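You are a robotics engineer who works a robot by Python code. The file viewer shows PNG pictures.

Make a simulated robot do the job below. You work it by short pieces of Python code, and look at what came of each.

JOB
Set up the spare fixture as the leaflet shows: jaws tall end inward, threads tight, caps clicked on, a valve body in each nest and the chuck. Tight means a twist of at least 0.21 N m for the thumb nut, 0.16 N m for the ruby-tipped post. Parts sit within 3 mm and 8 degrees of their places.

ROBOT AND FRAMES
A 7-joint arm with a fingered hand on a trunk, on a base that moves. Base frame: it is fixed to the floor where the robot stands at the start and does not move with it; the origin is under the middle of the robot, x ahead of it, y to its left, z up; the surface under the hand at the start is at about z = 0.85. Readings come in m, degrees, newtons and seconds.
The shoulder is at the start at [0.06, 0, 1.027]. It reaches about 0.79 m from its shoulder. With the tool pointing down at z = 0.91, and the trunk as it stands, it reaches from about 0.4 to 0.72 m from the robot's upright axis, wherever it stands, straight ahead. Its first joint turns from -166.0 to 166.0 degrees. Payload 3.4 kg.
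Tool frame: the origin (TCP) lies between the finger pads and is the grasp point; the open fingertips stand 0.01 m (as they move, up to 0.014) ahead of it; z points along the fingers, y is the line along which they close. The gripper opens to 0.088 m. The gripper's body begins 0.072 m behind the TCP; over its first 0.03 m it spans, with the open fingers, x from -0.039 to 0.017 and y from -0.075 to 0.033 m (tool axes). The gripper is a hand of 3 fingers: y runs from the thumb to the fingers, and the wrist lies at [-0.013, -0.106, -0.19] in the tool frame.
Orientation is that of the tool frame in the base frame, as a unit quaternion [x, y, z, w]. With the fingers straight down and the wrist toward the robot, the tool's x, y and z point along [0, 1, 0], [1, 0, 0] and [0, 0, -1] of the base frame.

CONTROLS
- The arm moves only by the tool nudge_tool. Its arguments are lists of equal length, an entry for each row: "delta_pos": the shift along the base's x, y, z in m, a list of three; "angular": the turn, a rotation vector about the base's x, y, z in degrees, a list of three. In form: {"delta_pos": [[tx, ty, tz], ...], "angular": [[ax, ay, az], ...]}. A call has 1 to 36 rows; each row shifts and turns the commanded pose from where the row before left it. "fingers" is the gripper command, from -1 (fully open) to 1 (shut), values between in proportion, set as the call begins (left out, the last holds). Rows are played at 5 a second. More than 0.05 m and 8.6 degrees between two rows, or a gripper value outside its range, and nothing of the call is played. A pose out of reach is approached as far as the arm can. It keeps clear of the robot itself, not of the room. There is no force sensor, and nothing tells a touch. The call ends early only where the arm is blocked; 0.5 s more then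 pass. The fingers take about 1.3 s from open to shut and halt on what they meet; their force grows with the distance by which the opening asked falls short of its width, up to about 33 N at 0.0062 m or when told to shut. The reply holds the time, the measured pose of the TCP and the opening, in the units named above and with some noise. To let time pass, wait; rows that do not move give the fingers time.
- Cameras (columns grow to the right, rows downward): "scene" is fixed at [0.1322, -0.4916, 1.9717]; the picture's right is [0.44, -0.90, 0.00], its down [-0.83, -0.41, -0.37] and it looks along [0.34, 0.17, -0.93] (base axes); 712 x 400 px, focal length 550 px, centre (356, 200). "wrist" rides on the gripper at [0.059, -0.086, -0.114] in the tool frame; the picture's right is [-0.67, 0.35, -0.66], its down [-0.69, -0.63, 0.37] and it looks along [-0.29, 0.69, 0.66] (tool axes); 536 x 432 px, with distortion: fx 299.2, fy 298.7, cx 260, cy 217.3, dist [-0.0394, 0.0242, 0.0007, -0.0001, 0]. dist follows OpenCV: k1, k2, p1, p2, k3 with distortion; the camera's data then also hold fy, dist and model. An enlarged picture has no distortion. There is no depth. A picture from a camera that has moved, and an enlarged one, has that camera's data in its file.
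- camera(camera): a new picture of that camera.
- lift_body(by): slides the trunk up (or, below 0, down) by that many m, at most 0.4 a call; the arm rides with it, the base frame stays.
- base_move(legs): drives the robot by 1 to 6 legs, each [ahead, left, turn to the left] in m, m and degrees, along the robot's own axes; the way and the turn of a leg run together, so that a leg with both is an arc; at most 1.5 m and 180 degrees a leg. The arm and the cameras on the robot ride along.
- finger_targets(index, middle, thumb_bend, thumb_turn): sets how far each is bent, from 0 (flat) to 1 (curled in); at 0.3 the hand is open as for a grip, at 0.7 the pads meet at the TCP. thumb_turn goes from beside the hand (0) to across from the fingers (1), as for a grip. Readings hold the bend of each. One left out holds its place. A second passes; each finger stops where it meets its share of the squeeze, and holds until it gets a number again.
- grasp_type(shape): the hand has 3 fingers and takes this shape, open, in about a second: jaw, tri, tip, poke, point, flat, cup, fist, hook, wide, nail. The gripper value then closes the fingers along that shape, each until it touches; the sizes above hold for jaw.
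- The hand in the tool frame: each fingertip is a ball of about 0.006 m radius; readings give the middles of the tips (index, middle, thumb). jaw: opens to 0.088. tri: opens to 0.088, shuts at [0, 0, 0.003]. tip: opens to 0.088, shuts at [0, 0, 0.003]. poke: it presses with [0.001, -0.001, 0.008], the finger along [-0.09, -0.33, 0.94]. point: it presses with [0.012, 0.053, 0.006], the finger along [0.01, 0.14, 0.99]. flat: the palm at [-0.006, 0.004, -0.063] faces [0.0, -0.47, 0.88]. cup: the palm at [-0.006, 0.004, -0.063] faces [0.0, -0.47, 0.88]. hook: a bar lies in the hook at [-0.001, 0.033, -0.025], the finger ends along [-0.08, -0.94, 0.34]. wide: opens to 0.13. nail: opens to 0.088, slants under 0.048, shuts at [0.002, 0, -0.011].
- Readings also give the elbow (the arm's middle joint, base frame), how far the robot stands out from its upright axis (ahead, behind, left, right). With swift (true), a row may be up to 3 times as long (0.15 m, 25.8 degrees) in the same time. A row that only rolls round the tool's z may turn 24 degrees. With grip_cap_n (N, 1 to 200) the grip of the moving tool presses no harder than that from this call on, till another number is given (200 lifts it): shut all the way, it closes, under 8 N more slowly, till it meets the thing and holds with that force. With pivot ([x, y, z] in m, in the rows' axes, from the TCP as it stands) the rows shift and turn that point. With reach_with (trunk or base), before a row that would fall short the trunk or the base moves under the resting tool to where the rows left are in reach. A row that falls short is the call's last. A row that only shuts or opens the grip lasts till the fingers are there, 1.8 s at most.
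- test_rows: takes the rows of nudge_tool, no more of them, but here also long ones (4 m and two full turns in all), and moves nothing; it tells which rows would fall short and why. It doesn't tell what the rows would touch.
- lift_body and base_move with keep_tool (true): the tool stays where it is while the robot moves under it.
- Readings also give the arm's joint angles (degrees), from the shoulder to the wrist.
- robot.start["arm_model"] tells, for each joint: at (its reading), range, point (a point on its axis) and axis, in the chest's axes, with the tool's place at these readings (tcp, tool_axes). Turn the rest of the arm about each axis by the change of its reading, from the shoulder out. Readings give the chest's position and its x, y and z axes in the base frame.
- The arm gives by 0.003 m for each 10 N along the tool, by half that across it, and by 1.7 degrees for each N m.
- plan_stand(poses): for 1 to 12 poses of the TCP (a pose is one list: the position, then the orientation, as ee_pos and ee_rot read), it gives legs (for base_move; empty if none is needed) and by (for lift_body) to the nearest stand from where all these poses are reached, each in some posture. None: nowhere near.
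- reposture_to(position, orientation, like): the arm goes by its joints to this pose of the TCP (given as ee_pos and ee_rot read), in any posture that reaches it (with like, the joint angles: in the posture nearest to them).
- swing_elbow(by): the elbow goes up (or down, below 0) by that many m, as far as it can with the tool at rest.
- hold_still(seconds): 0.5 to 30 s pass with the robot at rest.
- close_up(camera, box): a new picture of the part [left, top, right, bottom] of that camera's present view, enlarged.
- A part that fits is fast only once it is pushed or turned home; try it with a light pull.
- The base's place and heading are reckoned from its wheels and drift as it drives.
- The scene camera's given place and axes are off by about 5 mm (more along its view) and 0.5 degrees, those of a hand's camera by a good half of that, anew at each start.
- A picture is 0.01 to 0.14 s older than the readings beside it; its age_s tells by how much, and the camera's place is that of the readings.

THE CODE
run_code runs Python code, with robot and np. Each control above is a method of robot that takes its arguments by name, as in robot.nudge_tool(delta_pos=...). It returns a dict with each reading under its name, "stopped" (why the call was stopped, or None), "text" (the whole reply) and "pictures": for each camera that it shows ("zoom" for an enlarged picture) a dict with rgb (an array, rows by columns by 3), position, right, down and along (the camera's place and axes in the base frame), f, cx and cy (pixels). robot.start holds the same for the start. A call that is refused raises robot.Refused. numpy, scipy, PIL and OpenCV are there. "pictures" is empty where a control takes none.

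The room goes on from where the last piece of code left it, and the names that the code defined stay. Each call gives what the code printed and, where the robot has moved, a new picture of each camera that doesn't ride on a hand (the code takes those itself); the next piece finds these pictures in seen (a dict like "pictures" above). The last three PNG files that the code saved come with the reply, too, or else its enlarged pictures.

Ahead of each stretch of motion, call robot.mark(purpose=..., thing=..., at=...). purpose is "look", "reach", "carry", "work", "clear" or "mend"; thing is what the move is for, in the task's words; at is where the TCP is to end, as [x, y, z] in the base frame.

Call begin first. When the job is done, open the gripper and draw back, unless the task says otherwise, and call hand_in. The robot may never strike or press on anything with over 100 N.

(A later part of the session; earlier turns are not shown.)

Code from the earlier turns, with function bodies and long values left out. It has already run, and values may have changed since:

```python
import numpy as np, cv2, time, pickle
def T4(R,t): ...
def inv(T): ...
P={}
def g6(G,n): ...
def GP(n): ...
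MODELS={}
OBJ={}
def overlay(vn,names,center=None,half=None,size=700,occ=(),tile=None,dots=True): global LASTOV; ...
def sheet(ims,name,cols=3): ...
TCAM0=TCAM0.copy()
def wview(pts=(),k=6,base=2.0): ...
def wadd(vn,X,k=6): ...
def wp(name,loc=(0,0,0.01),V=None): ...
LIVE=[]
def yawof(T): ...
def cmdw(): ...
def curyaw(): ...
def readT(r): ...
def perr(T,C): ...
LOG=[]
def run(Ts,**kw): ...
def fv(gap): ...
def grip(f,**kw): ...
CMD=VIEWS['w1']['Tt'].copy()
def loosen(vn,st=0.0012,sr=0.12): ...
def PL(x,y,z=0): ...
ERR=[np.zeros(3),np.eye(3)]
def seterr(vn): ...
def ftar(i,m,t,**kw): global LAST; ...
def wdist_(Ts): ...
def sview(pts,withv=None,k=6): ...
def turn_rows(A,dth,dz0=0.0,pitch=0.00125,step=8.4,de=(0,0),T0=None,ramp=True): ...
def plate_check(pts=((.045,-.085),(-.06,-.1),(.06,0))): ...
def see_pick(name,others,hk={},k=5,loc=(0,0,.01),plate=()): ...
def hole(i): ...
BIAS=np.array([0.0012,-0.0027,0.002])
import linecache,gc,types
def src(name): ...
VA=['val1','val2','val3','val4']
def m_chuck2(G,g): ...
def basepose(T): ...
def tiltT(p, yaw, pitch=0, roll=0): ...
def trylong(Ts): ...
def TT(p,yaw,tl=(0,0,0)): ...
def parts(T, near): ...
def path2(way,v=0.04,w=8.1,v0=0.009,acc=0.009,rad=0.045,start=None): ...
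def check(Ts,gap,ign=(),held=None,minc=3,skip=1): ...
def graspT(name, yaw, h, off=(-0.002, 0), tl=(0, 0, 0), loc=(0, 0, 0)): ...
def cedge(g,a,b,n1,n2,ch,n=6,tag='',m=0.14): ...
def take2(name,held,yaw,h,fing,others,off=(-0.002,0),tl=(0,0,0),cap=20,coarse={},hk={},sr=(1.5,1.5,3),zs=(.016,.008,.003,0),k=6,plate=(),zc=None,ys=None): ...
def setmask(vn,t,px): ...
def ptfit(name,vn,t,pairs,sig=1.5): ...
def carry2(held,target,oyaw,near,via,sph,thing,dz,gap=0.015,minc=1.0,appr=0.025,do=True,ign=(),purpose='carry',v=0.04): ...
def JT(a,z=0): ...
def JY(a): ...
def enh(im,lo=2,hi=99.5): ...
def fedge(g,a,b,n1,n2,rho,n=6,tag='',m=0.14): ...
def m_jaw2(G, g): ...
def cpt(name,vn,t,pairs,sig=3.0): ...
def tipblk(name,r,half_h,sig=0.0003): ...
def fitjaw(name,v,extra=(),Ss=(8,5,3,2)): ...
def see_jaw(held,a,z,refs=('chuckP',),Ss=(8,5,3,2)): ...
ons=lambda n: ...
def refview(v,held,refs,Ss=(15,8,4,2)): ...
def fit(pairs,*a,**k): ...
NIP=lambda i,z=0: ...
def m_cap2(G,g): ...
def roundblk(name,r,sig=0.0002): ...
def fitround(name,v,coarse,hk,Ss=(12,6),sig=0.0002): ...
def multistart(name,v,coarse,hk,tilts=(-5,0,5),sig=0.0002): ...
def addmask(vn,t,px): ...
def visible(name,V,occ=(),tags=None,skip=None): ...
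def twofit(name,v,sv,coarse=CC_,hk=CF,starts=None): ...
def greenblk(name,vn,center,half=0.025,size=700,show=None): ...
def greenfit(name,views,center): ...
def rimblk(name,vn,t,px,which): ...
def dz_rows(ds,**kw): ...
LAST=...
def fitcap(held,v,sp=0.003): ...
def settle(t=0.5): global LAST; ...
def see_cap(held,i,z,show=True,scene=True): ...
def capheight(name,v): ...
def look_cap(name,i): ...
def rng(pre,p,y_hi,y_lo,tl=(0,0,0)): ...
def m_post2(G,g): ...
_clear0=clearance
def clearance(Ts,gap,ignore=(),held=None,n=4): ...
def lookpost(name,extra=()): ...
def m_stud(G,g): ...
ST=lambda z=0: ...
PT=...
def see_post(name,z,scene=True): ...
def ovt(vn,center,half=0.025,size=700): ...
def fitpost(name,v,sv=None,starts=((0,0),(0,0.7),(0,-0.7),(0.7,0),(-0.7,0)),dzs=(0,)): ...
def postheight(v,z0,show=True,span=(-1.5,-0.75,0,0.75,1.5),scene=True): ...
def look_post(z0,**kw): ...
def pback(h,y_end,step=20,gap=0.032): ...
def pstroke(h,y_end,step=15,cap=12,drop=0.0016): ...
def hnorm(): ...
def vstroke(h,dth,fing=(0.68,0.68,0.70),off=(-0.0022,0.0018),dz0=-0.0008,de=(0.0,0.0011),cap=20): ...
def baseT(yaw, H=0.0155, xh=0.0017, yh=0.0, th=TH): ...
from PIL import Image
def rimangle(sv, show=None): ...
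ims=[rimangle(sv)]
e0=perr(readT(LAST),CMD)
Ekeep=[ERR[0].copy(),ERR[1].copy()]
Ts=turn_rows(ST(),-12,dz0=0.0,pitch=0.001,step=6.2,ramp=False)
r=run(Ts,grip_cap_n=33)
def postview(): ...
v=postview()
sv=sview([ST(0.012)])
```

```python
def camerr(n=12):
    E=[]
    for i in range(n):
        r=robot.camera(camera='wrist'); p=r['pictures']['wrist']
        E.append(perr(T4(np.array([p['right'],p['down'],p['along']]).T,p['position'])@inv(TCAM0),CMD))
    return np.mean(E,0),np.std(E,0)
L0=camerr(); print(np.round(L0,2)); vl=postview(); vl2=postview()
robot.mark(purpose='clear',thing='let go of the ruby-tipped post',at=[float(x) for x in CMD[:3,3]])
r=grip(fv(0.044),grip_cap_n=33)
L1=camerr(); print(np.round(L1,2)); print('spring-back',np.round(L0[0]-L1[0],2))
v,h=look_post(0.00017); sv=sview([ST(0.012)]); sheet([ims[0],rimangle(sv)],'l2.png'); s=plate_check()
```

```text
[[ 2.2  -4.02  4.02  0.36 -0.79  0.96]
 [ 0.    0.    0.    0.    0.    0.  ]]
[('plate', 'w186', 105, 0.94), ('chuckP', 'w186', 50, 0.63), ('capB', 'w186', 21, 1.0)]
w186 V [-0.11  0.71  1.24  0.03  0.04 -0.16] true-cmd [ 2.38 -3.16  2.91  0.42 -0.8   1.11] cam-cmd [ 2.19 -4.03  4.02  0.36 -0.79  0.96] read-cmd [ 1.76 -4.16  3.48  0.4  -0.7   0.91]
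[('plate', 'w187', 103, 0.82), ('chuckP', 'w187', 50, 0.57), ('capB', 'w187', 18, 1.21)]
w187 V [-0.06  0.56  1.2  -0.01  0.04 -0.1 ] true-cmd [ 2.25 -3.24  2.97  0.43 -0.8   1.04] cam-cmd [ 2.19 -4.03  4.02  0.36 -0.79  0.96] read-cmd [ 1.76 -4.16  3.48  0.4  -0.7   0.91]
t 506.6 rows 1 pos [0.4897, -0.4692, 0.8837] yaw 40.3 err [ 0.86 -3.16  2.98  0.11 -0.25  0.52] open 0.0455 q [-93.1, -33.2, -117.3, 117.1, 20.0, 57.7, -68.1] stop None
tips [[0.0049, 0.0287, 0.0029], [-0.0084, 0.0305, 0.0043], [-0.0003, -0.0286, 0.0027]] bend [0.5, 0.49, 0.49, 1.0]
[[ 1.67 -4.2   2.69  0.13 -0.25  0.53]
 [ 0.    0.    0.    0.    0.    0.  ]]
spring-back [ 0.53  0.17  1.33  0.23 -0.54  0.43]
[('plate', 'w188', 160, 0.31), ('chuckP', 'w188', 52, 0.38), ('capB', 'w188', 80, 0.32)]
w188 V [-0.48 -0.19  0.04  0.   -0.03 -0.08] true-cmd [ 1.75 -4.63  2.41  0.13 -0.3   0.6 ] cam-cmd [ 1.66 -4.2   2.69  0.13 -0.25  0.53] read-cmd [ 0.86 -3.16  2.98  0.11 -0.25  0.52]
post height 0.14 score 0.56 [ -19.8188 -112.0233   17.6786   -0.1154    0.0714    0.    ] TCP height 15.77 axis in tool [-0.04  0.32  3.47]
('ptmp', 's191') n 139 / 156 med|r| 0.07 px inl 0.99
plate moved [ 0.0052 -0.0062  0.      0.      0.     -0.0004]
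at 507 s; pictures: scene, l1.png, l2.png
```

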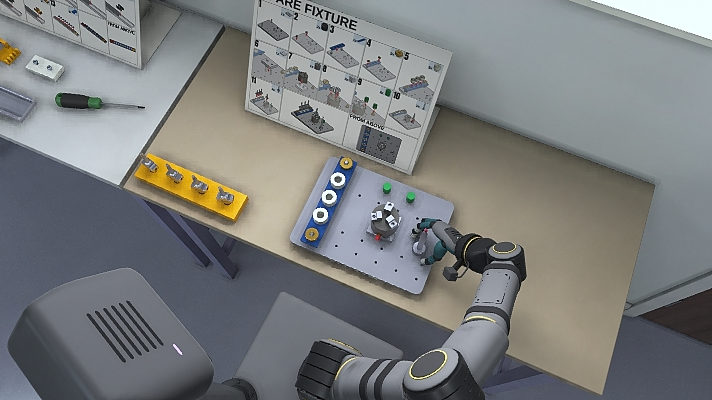

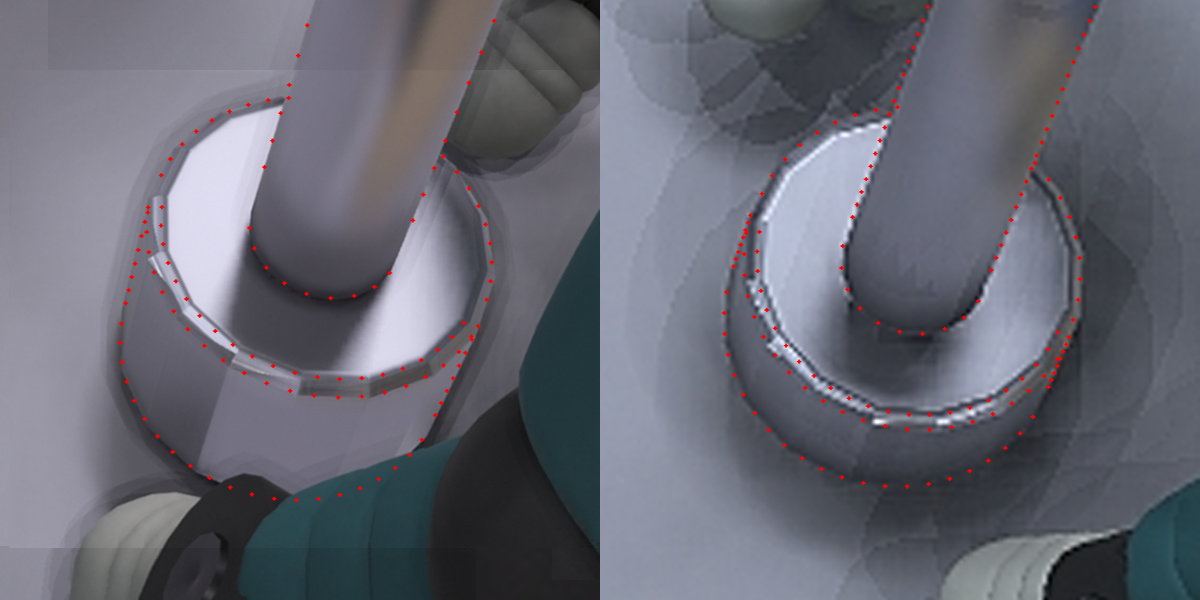

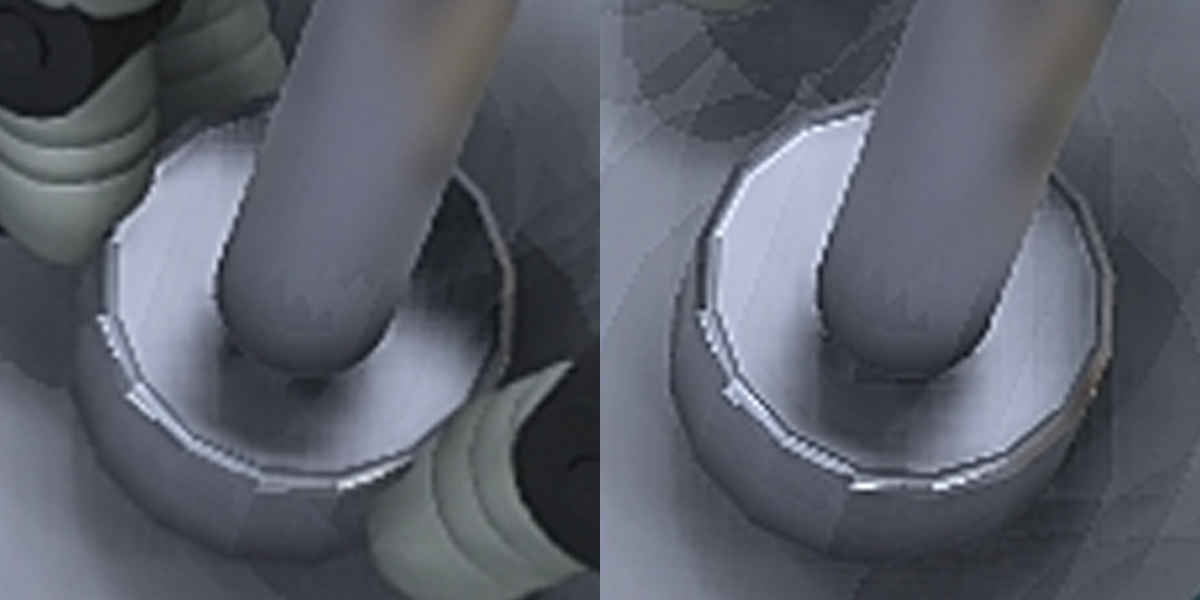

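```python
for n in ['m_valve','_clear0','handsolids','hover2','see_pick','take2','carry2','see_place','insert','placed','release','graspT','hold']:
    try: src(n)
    except Exception as e: print(n,'ERR',e)
    print('-----')
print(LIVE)
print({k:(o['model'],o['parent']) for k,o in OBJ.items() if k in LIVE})
```

```text
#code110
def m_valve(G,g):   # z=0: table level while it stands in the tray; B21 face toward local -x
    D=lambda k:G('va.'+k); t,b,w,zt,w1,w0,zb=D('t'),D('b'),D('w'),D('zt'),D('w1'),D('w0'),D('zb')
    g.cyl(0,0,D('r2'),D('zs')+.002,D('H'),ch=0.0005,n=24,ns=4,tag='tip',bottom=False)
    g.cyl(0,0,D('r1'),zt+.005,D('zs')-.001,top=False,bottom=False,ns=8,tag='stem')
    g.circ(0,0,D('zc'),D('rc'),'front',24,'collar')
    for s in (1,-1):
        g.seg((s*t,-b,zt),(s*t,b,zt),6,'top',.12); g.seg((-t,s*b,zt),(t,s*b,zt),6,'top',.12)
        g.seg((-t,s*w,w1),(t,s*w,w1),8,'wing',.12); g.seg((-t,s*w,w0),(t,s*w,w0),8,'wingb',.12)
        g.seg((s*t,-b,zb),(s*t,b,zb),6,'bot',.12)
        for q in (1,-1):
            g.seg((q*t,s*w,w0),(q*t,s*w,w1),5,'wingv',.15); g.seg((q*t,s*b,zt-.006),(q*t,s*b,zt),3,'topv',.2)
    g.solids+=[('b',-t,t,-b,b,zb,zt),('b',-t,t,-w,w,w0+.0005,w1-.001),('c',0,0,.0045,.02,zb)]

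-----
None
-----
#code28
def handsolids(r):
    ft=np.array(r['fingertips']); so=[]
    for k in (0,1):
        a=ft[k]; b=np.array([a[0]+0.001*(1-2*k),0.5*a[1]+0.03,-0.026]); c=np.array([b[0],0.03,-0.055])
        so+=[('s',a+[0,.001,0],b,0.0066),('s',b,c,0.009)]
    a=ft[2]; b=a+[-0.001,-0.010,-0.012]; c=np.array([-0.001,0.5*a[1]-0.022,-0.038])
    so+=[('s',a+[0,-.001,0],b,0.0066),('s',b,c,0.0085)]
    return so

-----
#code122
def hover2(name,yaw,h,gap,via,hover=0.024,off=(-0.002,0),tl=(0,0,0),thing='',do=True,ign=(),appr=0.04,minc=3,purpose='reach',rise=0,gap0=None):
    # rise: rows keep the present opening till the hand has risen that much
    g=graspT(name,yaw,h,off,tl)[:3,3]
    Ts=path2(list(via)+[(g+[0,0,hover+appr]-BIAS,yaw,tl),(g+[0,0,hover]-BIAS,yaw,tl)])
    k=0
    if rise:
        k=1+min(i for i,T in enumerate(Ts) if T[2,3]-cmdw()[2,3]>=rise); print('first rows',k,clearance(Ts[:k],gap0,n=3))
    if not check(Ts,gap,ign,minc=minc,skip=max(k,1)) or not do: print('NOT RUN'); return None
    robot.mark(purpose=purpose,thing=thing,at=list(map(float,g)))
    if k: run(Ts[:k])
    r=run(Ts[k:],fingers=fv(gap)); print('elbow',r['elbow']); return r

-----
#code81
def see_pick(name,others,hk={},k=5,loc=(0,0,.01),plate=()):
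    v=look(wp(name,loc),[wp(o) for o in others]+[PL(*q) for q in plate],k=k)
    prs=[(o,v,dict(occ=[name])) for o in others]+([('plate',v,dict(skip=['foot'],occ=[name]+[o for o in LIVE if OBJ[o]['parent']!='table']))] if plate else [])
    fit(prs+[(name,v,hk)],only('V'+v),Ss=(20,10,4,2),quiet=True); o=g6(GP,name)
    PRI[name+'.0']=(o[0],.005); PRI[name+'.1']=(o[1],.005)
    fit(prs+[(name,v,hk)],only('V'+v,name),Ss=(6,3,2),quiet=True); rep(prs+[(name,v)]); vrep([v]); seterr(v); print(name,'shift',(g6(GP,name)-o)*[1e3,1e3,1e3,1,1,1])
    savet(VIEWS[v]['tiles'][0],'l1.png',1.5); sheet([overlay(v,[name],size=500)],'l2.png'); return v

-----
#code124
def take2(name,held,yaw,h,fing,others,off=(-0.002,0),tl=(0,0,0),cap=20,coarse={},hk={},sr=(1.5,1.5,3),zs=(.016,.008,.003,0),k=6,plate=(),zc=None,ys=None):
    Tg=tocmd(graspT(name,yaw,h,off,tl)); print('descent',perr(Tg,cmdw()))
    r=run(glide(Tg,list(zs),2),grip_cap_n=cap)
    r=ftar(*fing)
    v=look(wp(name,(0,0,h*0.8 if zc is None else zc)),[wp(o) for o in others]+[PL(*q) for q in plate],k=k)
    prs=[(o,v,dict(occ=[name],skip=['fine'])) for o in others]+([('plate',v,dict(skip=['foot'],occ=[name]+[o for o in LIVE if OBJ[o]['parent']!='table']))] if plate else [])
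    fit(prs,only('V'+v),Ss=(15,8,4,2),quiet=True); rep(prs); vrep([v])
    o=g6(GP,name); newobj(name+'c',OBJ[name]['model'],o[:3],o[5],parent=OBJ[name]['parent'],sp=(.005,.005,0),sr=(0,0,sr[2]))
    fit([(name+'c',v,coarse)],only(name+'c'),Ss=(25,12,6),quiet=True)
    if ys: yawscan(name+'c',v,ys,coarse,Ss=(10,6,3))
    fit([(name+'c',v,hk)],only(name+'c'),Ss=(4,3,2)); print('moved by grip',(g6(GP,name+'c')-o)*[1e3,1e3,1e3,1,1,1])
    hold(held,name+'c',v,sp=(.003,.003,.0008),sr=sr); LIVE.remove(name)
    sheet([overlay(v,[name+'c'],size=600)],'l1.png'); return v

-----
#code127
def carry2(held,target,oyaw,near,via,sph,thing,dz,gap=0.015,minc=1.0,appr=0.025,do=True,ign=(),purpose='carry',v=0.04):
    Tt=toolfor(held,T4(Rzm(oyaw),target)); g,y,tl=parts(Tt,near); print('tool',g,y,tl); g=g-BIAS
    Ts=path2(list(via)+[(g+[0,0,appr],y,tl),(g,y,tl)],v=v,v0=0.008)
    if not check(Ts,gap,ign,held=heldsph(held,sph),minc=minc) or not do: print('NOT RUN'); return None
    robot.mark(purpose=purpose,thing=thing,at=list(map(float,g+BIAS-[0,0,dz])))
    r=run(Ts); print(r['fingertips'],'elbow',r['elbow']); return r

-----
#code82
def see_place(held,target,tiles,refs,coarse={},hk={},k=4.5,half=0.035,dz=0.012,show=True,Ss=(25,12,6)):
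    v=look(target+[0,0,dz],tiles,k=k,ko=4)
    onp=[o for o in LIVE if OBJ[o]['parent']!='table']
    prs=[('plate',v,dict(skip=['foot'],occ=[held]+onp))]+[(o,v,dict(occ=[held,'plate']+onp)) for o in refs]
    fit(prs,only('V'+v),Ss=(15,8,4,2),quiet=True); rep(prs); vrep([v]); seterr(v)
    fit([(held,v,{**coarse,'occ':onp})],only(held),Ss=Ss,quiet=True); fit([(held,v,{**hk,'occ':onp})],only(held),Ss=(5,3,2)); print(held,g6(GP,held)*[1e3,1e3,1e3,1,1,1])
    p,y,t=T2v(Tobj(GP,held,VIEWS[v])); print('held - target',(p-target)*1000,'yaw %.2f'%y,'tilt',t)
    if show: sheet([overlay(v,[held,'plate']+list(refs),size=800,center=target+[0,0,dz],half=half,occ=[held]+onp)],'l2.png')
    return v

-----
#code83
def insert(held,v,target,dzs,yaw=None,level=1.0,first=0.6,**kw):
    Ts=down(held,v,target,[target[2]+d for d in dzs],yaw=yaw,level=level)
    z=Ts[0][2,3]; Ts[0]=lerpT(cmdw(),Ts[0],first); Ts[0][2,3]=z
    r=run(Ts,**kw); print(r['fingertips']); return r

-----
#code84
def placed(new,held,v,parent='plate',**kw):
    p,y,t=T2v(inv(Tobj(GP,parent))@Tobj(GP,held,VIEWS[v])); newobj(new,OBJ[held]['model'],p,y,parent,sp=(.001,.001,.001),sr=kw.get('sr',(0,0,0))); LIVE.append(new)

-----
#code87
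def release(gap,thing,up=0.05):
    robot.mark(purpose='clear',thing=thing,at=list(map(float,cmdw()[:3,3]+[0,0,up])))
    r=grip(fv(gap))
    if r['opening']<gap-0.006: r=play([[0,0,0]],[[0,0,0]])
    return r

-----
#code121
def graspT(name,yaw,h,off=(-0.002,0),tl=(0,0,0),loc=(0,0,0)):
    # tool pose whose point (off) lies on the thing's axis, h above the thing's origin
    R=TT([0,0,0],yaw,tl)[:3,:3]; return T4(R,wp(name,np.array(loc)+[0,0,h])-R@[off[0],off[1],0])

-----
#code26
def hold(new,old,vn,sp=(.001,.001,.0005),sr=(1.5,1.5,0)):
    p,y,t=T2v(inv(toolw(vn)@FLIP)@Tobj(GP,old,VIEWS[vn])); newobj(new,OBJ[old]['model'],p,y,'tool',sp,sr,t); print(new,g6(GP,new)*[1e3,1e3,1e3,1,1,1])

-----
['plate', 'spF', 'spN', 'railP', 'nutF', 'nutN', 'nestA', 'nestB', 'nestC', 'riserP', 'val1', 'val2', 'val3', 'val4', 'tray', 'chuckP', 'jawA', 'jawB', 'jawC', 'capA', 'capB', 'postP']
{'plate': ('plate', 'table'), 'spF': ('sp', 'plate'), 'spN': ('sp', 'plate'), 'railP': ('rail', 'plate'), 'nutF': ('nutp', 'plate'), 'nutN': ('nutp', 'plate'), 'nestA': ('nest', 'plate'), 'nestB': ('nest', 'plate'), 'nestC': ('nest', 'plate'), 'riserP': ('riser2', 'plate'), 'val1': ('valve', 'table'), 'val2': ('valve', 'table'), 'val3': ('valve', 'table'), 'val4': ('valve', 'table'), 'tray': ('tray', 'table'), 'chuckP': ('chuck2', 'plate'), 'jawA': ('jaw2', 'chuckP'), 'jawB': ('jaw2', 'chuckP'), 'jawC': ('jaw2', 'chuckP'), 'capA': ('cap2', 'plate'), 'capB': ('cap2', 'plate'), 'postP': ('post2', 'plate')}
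at 507 s; pictures: none, as the robot has not moved
```

```python
def cu(cam,box,name,scale=None):
    r=robot.close_up(camera=cam,box=box); im=Image.fromarray(r['pictures']['zoom']['rgb'])
    if scale: im=im.resize((int(im.width*scale),int(im.height*scale)),Image.LANCZOS)
    im.save(name); return r
cu('scene',[135,148,245,222],'a.png',1.6)
cu('scene',[245,80,345,140],'b.png',1.8)
r=robot.camera(camera='wrist'); Image.fromarray(r['pictures']['wrist']['rgb']).resize((1072,864)).save('w.png')
```

```text
at 507 s; pictures: a.png, b.png, w.png
```

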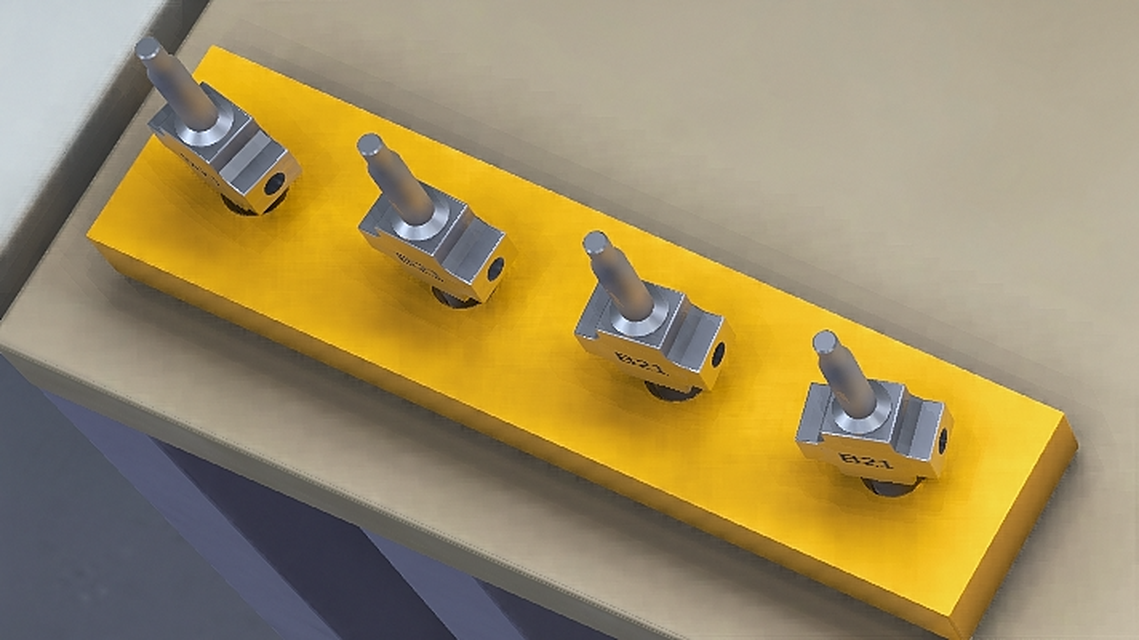

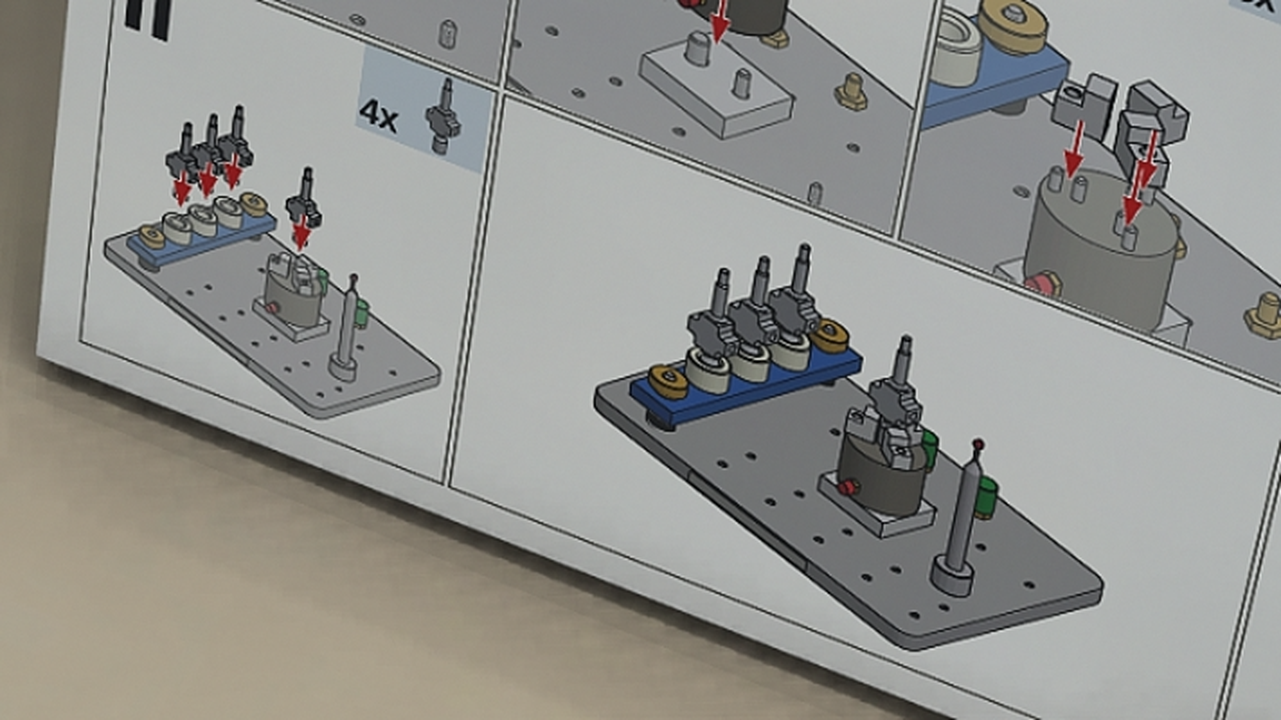

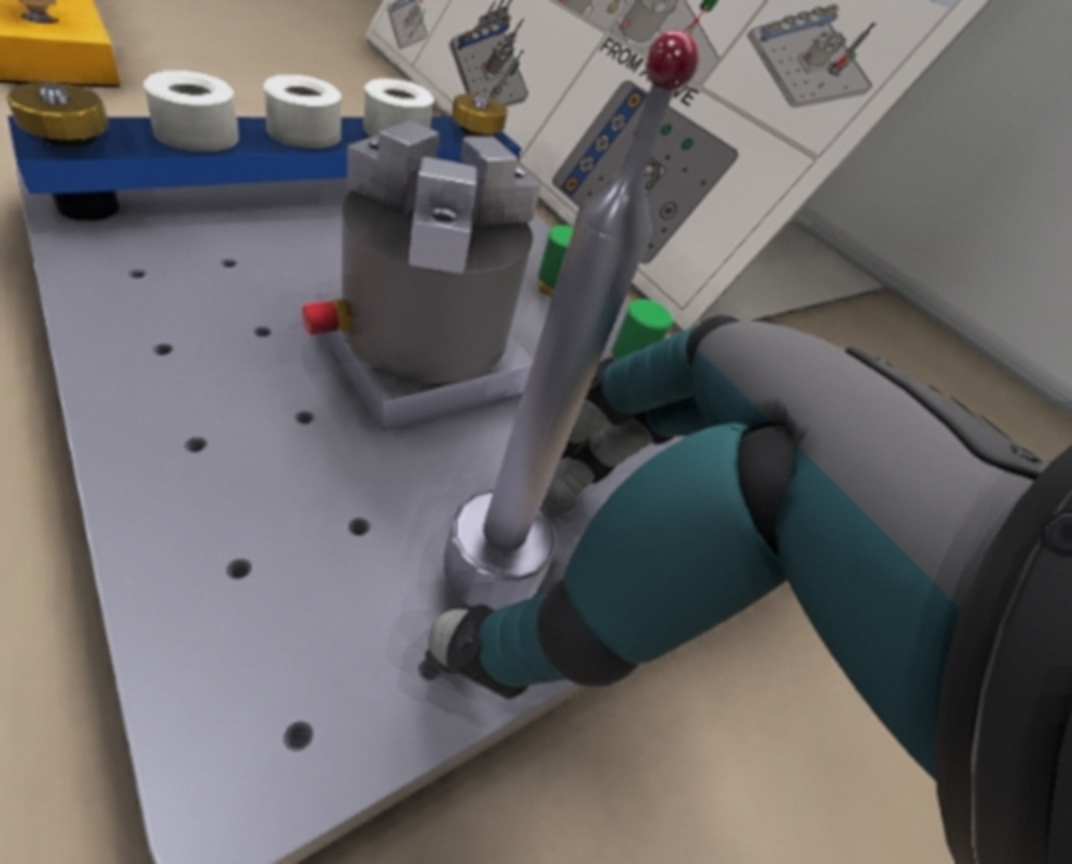

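```python
cu('scene',[268,80,290,96],'a.png',1.0)
cu('scene',[288,96,334,122],'b.png',1.6)
cu('wrist',[0,0,70,56],'c.png',1.5)
import inspect
for n in ['clearance']:
    pass
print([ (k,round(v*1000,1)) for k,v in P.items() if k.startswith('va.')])
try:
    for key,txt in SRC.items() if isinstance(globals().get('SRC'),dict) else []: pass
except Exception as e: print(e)
src('src')
```

```text
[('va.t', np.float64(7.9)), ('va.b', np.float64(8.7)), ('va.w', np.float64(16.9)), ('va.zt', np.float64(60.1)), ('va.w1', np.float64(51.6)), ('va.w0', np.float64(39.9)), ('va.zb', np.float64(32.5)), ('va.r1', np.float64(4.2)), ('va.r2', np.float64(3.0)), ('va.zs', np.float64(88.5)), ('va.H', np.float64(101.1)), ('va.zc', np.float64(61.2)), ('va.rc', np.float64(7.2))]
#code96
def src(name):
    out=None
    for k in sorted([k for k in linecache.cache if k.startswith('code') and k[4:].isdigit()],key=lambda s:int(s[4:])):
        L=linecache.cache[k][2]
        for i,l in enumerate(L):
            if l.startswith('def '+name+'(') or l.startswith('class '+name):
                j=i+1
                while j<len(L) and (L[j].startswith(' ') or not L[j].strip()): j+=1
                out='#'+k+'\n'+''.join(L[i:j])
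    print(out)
at 507 s; pictures: a.png, b.png, c.png
```

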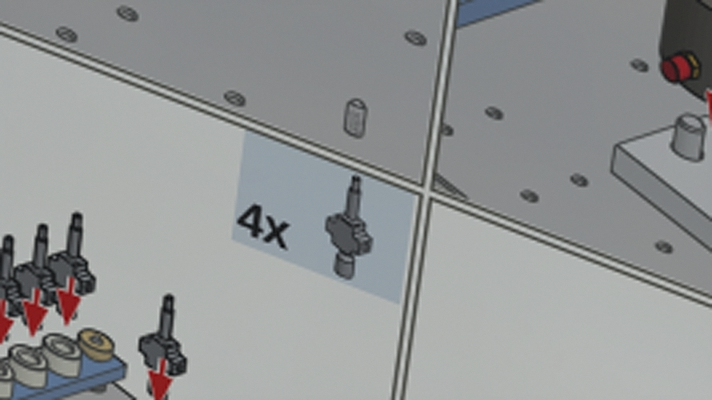

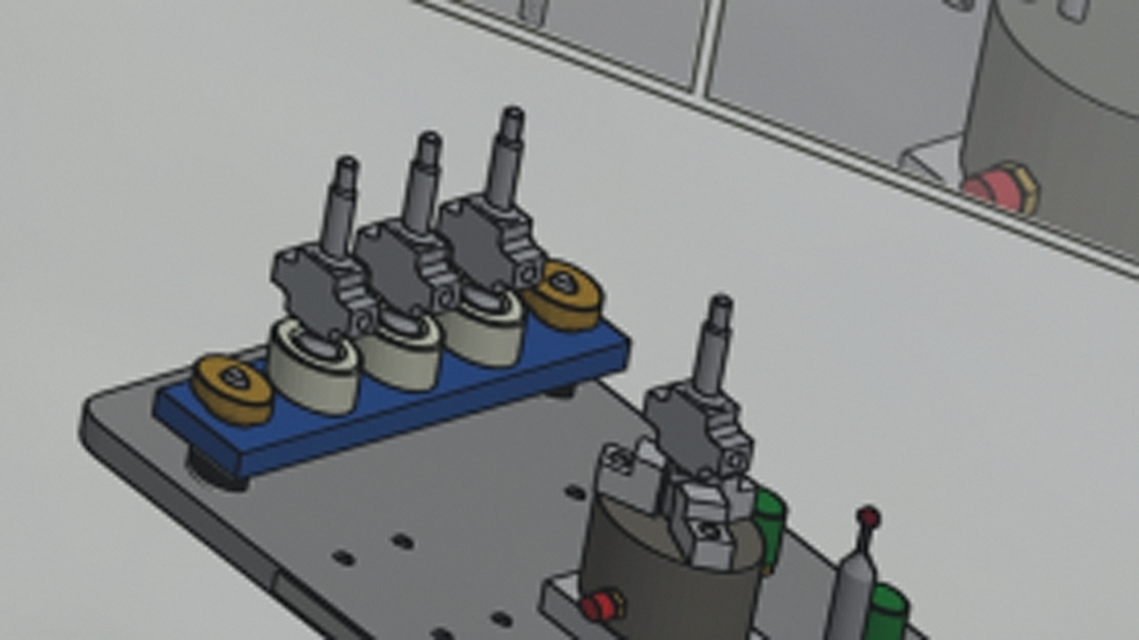

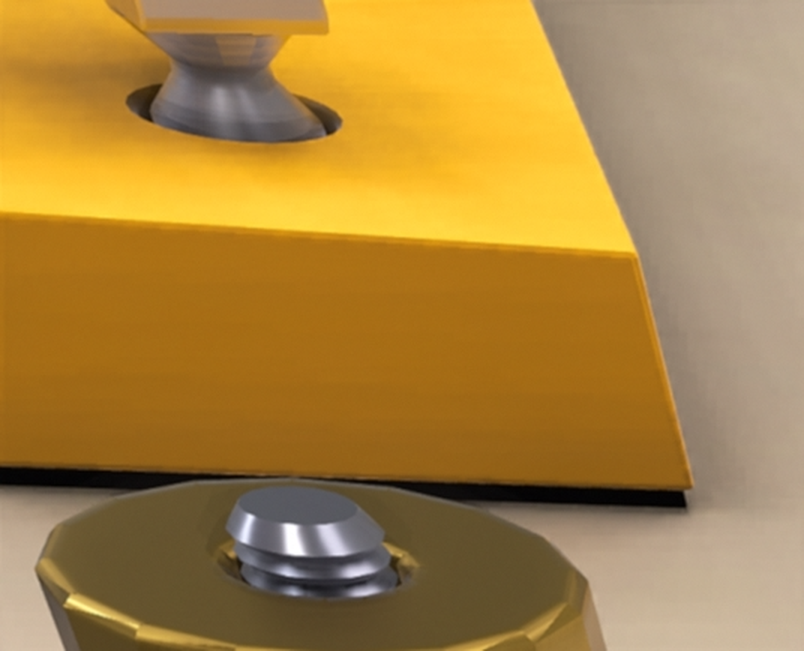

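```python
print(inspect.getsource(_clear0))
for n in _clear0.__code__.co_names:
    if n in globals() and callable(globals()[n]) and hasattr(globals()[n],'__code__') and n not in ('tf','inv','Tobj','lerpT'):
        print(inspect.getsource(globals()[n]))
for n in ['down','toolfor','heldsph','look','hole','m_nest','newobj','only','overlay','yawscan']: src(n)
```

```text
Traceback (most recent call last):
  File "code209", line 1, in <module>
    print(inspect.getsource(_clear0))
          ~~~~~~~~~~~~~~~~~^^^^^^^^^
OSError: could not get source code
at 507 s; pictures: none, as the robot has not moved
```

```python
def srcf(f):
    L=linecache.cache[f.__code__.co_filename][2]; i=f.__code__.co_firstlineno-1; j=i+1
    while j<len(L) and (L[j].startswith(' ') or not L[j].strip()): j+=1
    print('#'+f.__code__.co_filename+'\n'+''.join(L[i:j]))
srcf(_clear0)
for n in _clear0.__code__.co_names:
    if n in globals() and hasattr(globals()[n],'__code__') and n not in ('tf','inv','Tobj','lerpT'):
        srcf(globals()[n])
for n in ['down','toolfor','heldsph','look','hole','newobj','only','overlay','yawscan']: src(n)
srcf(MODELS['nest'])
```

```text
Traceback (most recent call last):
  File "code210", line 5, in <module>
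    srcf(_clear0)
    ~~~~^^^^^^^^^
  File "code210", line 2, in srcf
    L=linecache.cache[f.__code__.co_filename][2]; i=f.__code__.co_firstlineno-1; j=i+1
      ~~~~~~~~~~~~~~~^^^^^^^^^^^^^^^^^^^^^^^^
KeyError: '<string>'
at 507 s; pictures: none, as the robot has not moved
```

```python
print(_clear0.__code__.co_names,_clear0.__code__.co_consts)
for k in sorted([k for k in linecache.cache if k.startswith('code') and k[4:].isdigit()],key=lambda s:int(s[4:])):
    L=linecache.cache[k][2]
    for i,l in enumerate(L):
        if l.startswith('def clearance(') or ('clearance' in l and ('exec' in l or 'replace' in l)):
            j=i+1
            while j<len(L) and (L[j].startswith(' ') or not L[j].strip()): j+=1
            print('#'+k+'\n'+''.join(L[i:j]))
for n in _clear0.__code__.co_names:
    if n in globals() and hasattr(globals()[n],'__code__') and n not in ('tf','inv','Tobj','lerpT'): src(n)
for n in ['down','toolfor','heldsph','look','hole','newobj','only','overlay','yawscan','m_nest']: src(n)
```

```text
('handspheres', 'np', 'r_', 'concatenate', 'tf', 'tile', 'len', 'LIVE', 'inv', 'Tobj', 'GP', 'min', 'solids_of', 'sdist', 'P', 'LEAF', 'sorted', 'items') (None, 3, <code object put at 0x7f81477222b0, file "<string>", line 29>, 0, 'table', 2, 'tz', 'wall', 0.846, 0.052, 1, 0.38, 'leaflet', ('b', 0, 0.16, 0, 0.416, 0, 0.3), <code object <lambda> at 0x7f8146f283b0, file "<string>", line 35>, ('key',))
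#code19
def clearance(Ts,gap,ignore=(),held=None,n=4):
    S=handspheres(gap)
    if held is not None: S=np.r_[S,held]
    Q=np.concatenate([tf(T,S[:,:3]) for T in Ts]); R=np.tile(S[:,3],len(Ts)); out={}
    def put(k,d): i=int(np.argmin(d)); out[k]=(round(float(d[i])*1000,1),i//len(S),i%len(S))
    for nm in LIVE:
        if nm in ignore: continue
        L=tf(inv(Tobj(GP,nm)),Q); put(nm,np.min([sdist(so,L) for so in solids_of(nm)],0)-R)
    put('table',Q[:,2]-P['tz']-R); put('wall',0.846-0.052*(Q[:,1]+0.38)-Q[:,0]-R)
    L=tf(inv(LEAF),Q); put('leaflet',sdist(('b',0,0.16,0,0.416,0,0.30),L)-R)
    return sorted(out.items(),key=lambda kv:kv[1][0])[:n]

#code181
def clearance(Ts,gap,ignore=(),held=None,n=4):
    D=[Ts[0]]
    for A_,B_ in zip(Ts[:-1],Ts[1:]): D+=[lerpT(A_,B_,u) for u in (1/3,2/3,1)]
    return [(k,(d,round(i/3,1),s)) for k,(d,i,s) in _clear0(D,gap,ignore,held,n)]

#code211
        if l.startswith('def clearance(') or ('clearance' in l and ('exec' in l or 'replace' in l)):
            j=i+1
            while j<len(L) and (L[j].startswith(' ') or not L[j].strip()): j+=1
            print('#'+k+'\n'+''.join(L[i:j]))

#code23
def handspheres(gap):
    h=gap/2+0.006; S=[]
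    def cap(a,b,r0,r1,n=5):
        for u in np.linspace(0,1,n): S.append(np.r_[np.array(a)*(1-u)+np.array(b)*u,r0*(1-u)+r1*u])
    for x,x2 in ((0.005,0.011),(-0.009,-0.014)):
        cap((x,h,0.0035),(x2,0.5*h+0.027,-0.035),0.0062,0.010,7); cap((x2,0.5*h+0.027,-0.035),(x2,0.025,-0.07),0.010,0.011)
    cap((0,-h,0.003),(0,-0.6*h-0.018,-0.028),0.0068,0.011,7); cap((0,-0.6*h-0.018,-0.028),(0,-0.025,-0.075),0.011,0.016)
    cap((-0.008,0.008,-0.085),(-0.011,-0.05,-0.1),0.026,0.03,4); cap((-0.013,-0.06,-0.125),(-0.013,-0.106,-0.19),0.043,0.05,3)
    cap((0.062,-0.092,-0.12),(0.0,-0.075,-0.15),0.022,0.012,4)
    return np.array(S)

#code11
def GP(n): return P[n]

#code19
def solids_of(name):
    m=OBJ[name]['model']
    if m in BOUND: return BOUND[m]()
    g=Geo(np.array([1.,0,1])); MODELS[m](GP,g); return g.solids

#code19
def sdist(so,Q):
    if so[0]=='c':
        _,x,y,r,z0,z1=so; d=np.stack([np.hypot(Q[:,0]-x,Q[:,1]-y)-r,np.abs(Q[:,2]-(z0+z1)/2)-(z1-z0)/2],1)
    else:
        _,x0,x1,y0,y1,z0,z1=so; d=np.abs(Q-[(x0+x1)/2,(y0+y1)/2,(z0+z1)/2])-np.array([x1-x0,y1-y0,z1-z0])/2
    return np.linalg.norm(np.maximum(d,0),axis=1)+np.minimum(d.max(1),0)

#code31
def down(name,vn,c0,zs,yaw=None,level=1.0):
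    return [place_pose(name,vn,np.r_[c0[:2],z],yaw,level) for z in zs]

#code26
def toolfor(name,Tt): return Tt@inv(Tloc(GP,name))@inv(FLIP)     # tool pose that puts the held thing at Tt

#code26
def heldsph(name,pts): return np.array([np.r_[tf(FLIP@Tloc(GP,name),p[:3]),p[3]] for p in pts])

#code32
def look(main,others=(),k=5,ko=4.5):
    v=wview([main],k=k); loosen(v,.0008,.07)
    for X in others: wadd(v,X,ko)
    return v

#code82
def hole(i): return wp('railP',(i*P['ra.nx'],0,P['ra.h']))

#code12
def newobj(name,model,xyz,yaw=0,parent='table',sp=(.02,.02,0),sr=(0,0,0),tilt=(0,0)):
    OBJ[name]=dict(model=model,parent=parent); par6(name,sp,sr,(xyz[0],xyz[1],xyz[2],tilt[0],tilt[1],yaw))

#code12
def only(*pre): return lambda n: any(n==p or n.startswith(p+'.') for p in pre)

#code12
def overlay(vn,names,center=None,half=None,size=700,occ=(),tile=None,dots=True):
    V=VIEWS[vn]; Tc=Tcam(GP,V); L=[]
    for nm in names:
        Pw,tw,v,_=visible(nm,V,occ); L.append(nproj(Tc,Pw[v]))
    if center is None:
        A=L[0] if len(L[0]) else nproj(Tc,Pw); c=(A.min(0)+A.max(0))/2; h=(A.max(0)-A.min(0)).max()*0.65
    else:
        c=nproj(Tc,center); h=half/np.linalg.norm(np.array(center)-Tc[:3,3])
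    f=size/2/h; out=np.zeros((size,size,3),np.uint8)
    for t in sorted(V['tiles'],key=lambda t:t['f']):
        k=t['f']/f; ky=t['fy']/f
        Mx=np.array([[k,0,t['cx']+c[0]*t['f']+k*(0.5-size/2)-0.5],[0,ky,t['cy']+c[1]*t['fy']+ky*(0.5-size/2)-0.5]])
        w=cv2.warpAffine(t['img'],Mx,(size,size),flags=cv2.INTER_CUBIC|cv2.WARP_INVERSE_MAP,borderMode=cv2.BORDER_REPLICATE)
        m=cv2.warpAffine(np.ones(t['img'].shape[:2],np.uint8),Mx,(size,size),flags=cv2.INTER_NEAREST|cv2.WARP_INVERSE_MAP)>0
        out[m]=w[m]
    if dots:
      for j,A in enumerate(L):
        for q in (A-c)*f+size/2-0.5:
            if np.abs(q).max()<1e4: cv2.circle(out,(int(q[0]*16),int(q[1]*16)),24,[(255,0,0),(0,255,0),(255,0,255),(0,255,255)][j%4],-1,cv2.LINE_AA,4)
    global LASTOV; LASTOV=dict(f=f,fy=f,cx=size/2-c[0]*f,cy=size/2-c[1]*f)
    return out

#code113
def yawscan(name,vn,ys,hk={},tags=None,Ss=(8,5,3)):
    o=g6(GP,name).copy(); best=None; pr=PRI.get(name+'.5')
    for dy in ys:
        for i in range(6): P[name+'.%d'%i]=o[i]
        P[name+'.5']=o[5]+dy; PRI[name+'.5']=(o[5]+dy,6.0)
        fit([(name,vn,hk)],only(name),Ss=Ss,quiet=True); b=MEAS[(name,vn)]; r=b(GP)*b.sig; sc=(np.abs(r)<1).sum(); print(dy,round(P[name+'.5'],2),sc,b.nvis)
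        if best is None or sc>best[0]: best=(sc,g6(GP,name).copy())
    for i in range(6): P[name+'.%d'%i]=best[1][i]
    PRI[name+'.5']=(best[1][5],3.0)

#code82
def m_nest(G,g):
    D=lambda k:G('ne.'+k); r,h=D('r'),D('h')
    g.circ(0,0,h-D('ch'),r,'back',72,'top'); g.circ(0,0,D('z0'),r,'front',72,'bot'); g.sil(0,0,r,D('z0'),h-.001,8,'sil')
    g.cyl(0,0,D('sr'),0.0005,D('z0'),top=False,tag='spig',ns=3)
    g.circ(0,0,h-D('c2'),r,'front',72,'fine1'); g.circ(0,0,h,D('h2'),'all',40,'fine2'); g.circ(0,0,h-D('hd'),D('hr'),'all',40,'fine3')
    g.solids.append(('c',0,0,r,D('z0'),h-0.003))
at 507 s; pictures: none, as the robot has not moved
```

```python
p0,y0,t0=parts(cmdw(),curyaw()); print(p0,y0,t0)
zt=cmdw()[:3,2]
HV=0.0495  # TCP height over the table at the grip
for nm in VA: print(nm,g6(GP,nm))
print('chuck top',wp('chuckP',(0,0,P['c2.h'])),'holes',[hole(i) for i in (-1,0,1)],'post top',ST(.131))
print({k:round(v*1000,2) for k,v in P.items() if k.startswith('ne.')})
g1=graspT('val1',107.1,HV)[:3,3]
via=[(p0-zt*0.035+[0,0,0.015],y0,t0),(p0-zt*0.075+[0,0,0.085],y0+10,(20,0,0)),(np.array([0.46,-0.40,1.045]),80,(0,0,0)),(np.r_[g1[0]+.005,g1[1]-0.06,1.02],107.1)]
Ts=path2(via+[(g1+[0,0,0.075]-BIAS,107.1),(g1+[0,0,0.024]-BIAS,107.1)])
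print(len(Ts),clearance(Ts,0.046,n=6)); print(wdist_(Ts),max(wdist_([T]) for T in Ts))
print(trylong(Ts[1::2]+Ts[-1:]))
for nm,yw in zip(VA[1:],(98.3,89,80)):
    T=graspT(nm,yw,HV); print(nm,wdist_([T]),wdist_([T4(T[:3,:3],T[:3,3]+[0,0,.07])]))
    print(trylong(Ts[1::2]+[T4(T[:3,:3],T[:3,3]+[0,0,.07]),T]))
```

```text
[ 0.4915 -0.4645  0.8805] 39.51896493639154 [30.9539  0.1776  0.    ]
val1 [ 0.4069 -0.0541  0.      0.      0.     16.9818]
val2 [0.4047 0.0079 0.     0.     0.     7.9338]
val3 [ 0.4025  0.0699  0.      0.      0.     -0.9847]
val4 [ 0.4003  0.1319  0.      0.      0.     -9.8287]
chuck top [ 0.5079 -0.38    0.9234] holes [array([ 0.457 , -0.2566,  0.8951]), array([ 0.501 , -0.2544,  0.895 ]), array([ 0.545 , -0.2522,  0.8949])] post top [ 0.4924 -0.4675  0.9982]
{'ne.r': np.float64(15.48), 'ne.h': np.float64(29.07), 'ne.z0': np.float64(11.07), 'ne.sr': np.float64(9.46), 'ne.hr': np.float64(7.65), 'ne.ch': np.float64(0.43), 'ne.c2': np.float64(0.46), 'ne.h2': np.float64(9.46), 'ne.hd': np.float64(1.46)}
22 [('val2', (4.4, 21.0, 18)), ('plate', (7.6, 0.0, 12)), ('postP', (8.1, 0.0, 24)), ('val1', (12.5, 21.0, 24)), ('table', (25.1, 0.0, 12)), ('chuckP', (29.6, 0.0, 0))]
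0.358 0.419
every row is in reach
fingertips at the last pose, as now bent (base frame): [[0.388, -0.032, 0.921], [0.401, -0.027, 0.92], [0.41, -0.085, 0.921]]
val2 0.426 0.447
every row is in reach
fingertips at the last pose, as now bent (base frame): [[0.391, 0.029, 0.899], [0.405, 0.033, 0.898], [0.405, -0.026, 0.899]]
val3 0.464 0.483
every row is in reach
fingertips at the last pose, as now bent (base frame): [[0.393, 0.093, 0.899], [0.407, 0.094, 0.898], [0.398, 0.036, 0.899]]
val4 0.51 0.527
every row is in reach
fingertips at the last pose, as now bent (base frame): [[0.395, 0.155, 0.899], [0.409, 0.154, 0.898], [0.391, 0.098, 0.899]]
at 507 s; pictures: scene
```

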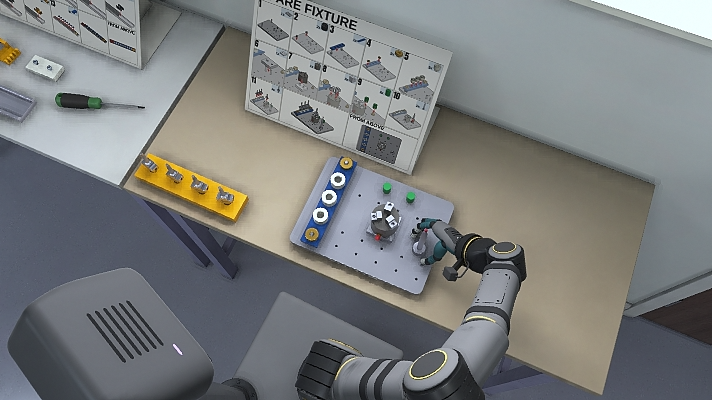

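```python
GV=0.0405
Ts=path2(via+[(g1+[0,0,0.075]-BIAS,107.0),(g1+[0,0,0.024]-BIAS,107.0)])
ok=check(Ts,GV,skip=0); print(ok,[np.round(T[:3,3],3).tolist() for T in Ts[:8]])
if ok:
    robot.mark(purpose='reach',thing='first valve body',at=list(map(float,g1)))
    r=run(Ts,fingers=fv(GV),grip_cap_n=16); print(r['elbow'])
    v=see_pick('val1',['tray','val2'],k=4,loc=(0,0,.05))
```

```text
[('postP', (5.4, 0.0, 24)), ('val2', (5.6, 21.0, 18)), ('plate', (7.6, 0.0, 12)), ('val1', (10.1, 21.0, 24)), ('table', (25.2, 0.0, 12))] 0.358 0.419
22 every row is in reach
True [[0.494, -0.467, 0.889], [0.498, -0.472, 0.905], [0.503, -0.478, 0.93], [0.508, -0.484, 0.964], [0.512, -0.488, 1.003], [0.507, -0.479, 1.026], [0.497, -0.461, 1.035], [0.484, -0.441, 1.038]]
t 512.1 rows 22 pos [0.4018, -0.0571, 0.9237] yaw 107.8 err [ 2.18 -3.22  2.27 -0.14  0.03  0.64] open 0.0406 q [-73.1, 16.6, -31.1, 105.7, 53.4, 54.6, -93.7] stop None
[0.2286, -0.3376, 1.2381]
[('tray', 'w192', 63, 0.25), ('val2', 'w192', 11, 0.18), ('val1', 'w192', 96, 0.2)]
w192 V [-0.73 -1.28  0.36  0.05 -0.09 -0.  ] true-cmd [ 1.15 -3.69  1.66 -0.14  0.11  0.6 ] cam-cmd [ 0.07 -2.69  2.02 -0.13  0.21  0.6 ] read-cmd [ 2.18 -3.22  2.27 -0.14  0.03  0.64]
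val1 shift [ 0.2836 -0.0367  0.      0.      0.      0.0206]
at 512 s; pictures: scene, l1.png, l2.png
```

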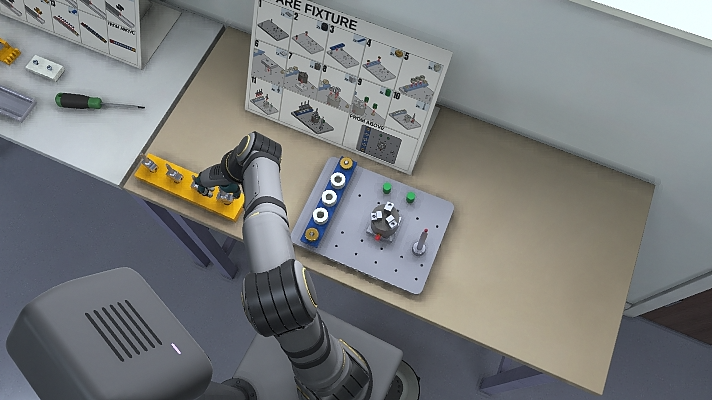

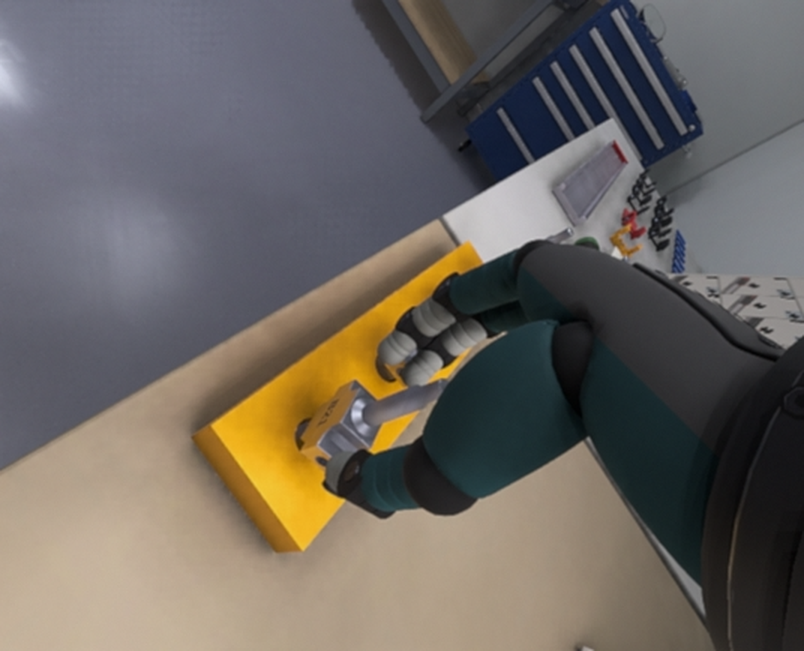

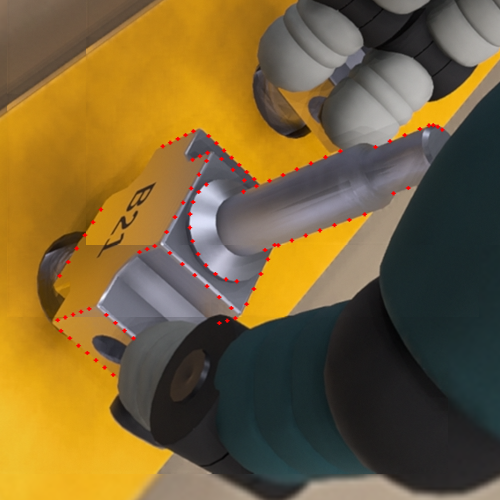

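```python
FV=(0.575,0.575,0.61)
yv=g6(GP,'val1')[5]+90
v=take2('val1','val1H',yv,HV,FV,['tray'],cap=15,zc=0.045,k=4,zs=(.016,.008,.003,0))
```

```text
descent [  0.3364   0.9577 -23.6595   0.1433  -0.1067  -0.5988]
t 513.4 rows 4 pos [0.4028, -0.0572, 0.8999] yaw 107.2 err [ 2.82 -4.28  2.13 -0.3   0.25  0.65] open 0.0406 q [-71.8, 18.9, -29.6, 107.3, 56.6, 52.2, -97.3] stop None
t 514.5 open 0.027 tips [[0.0048, 0.0212, 0.0039], [-0.0096, 0.0204, 0.004], [0.0003, -0.0212, 0.0041]] bend [0.56, 0.57, 0.64, 1.0] centre [-1.27  0.41] 21.66
[('tray', 'w193', 56, 0.23)]
w193 V [-1.11 -0.02  0.49 -0.01 -0.   -0.03] true-cmd [ 1.9  -4.3   2.57 -0.36  0.04  0.73] cam-cmd [ 0.84 -4.61  3.06 -0.37  0.03  0.7 ] read-cmd [ 2.22 -4.18  3.63 -0.28  0.14  0.65]
('val1c', 'w193') n 64 / 77 med|r| 0.57 px inl 0.72
moved by grip [-0.1205 -1.5316  0.      0.      0.     -1.2031]
val1H [ -0.4257  -0.8902 -50.4147   0.0067  -0.2241 -91.3352]
at 515 s; pictures: scene, l1.png
```

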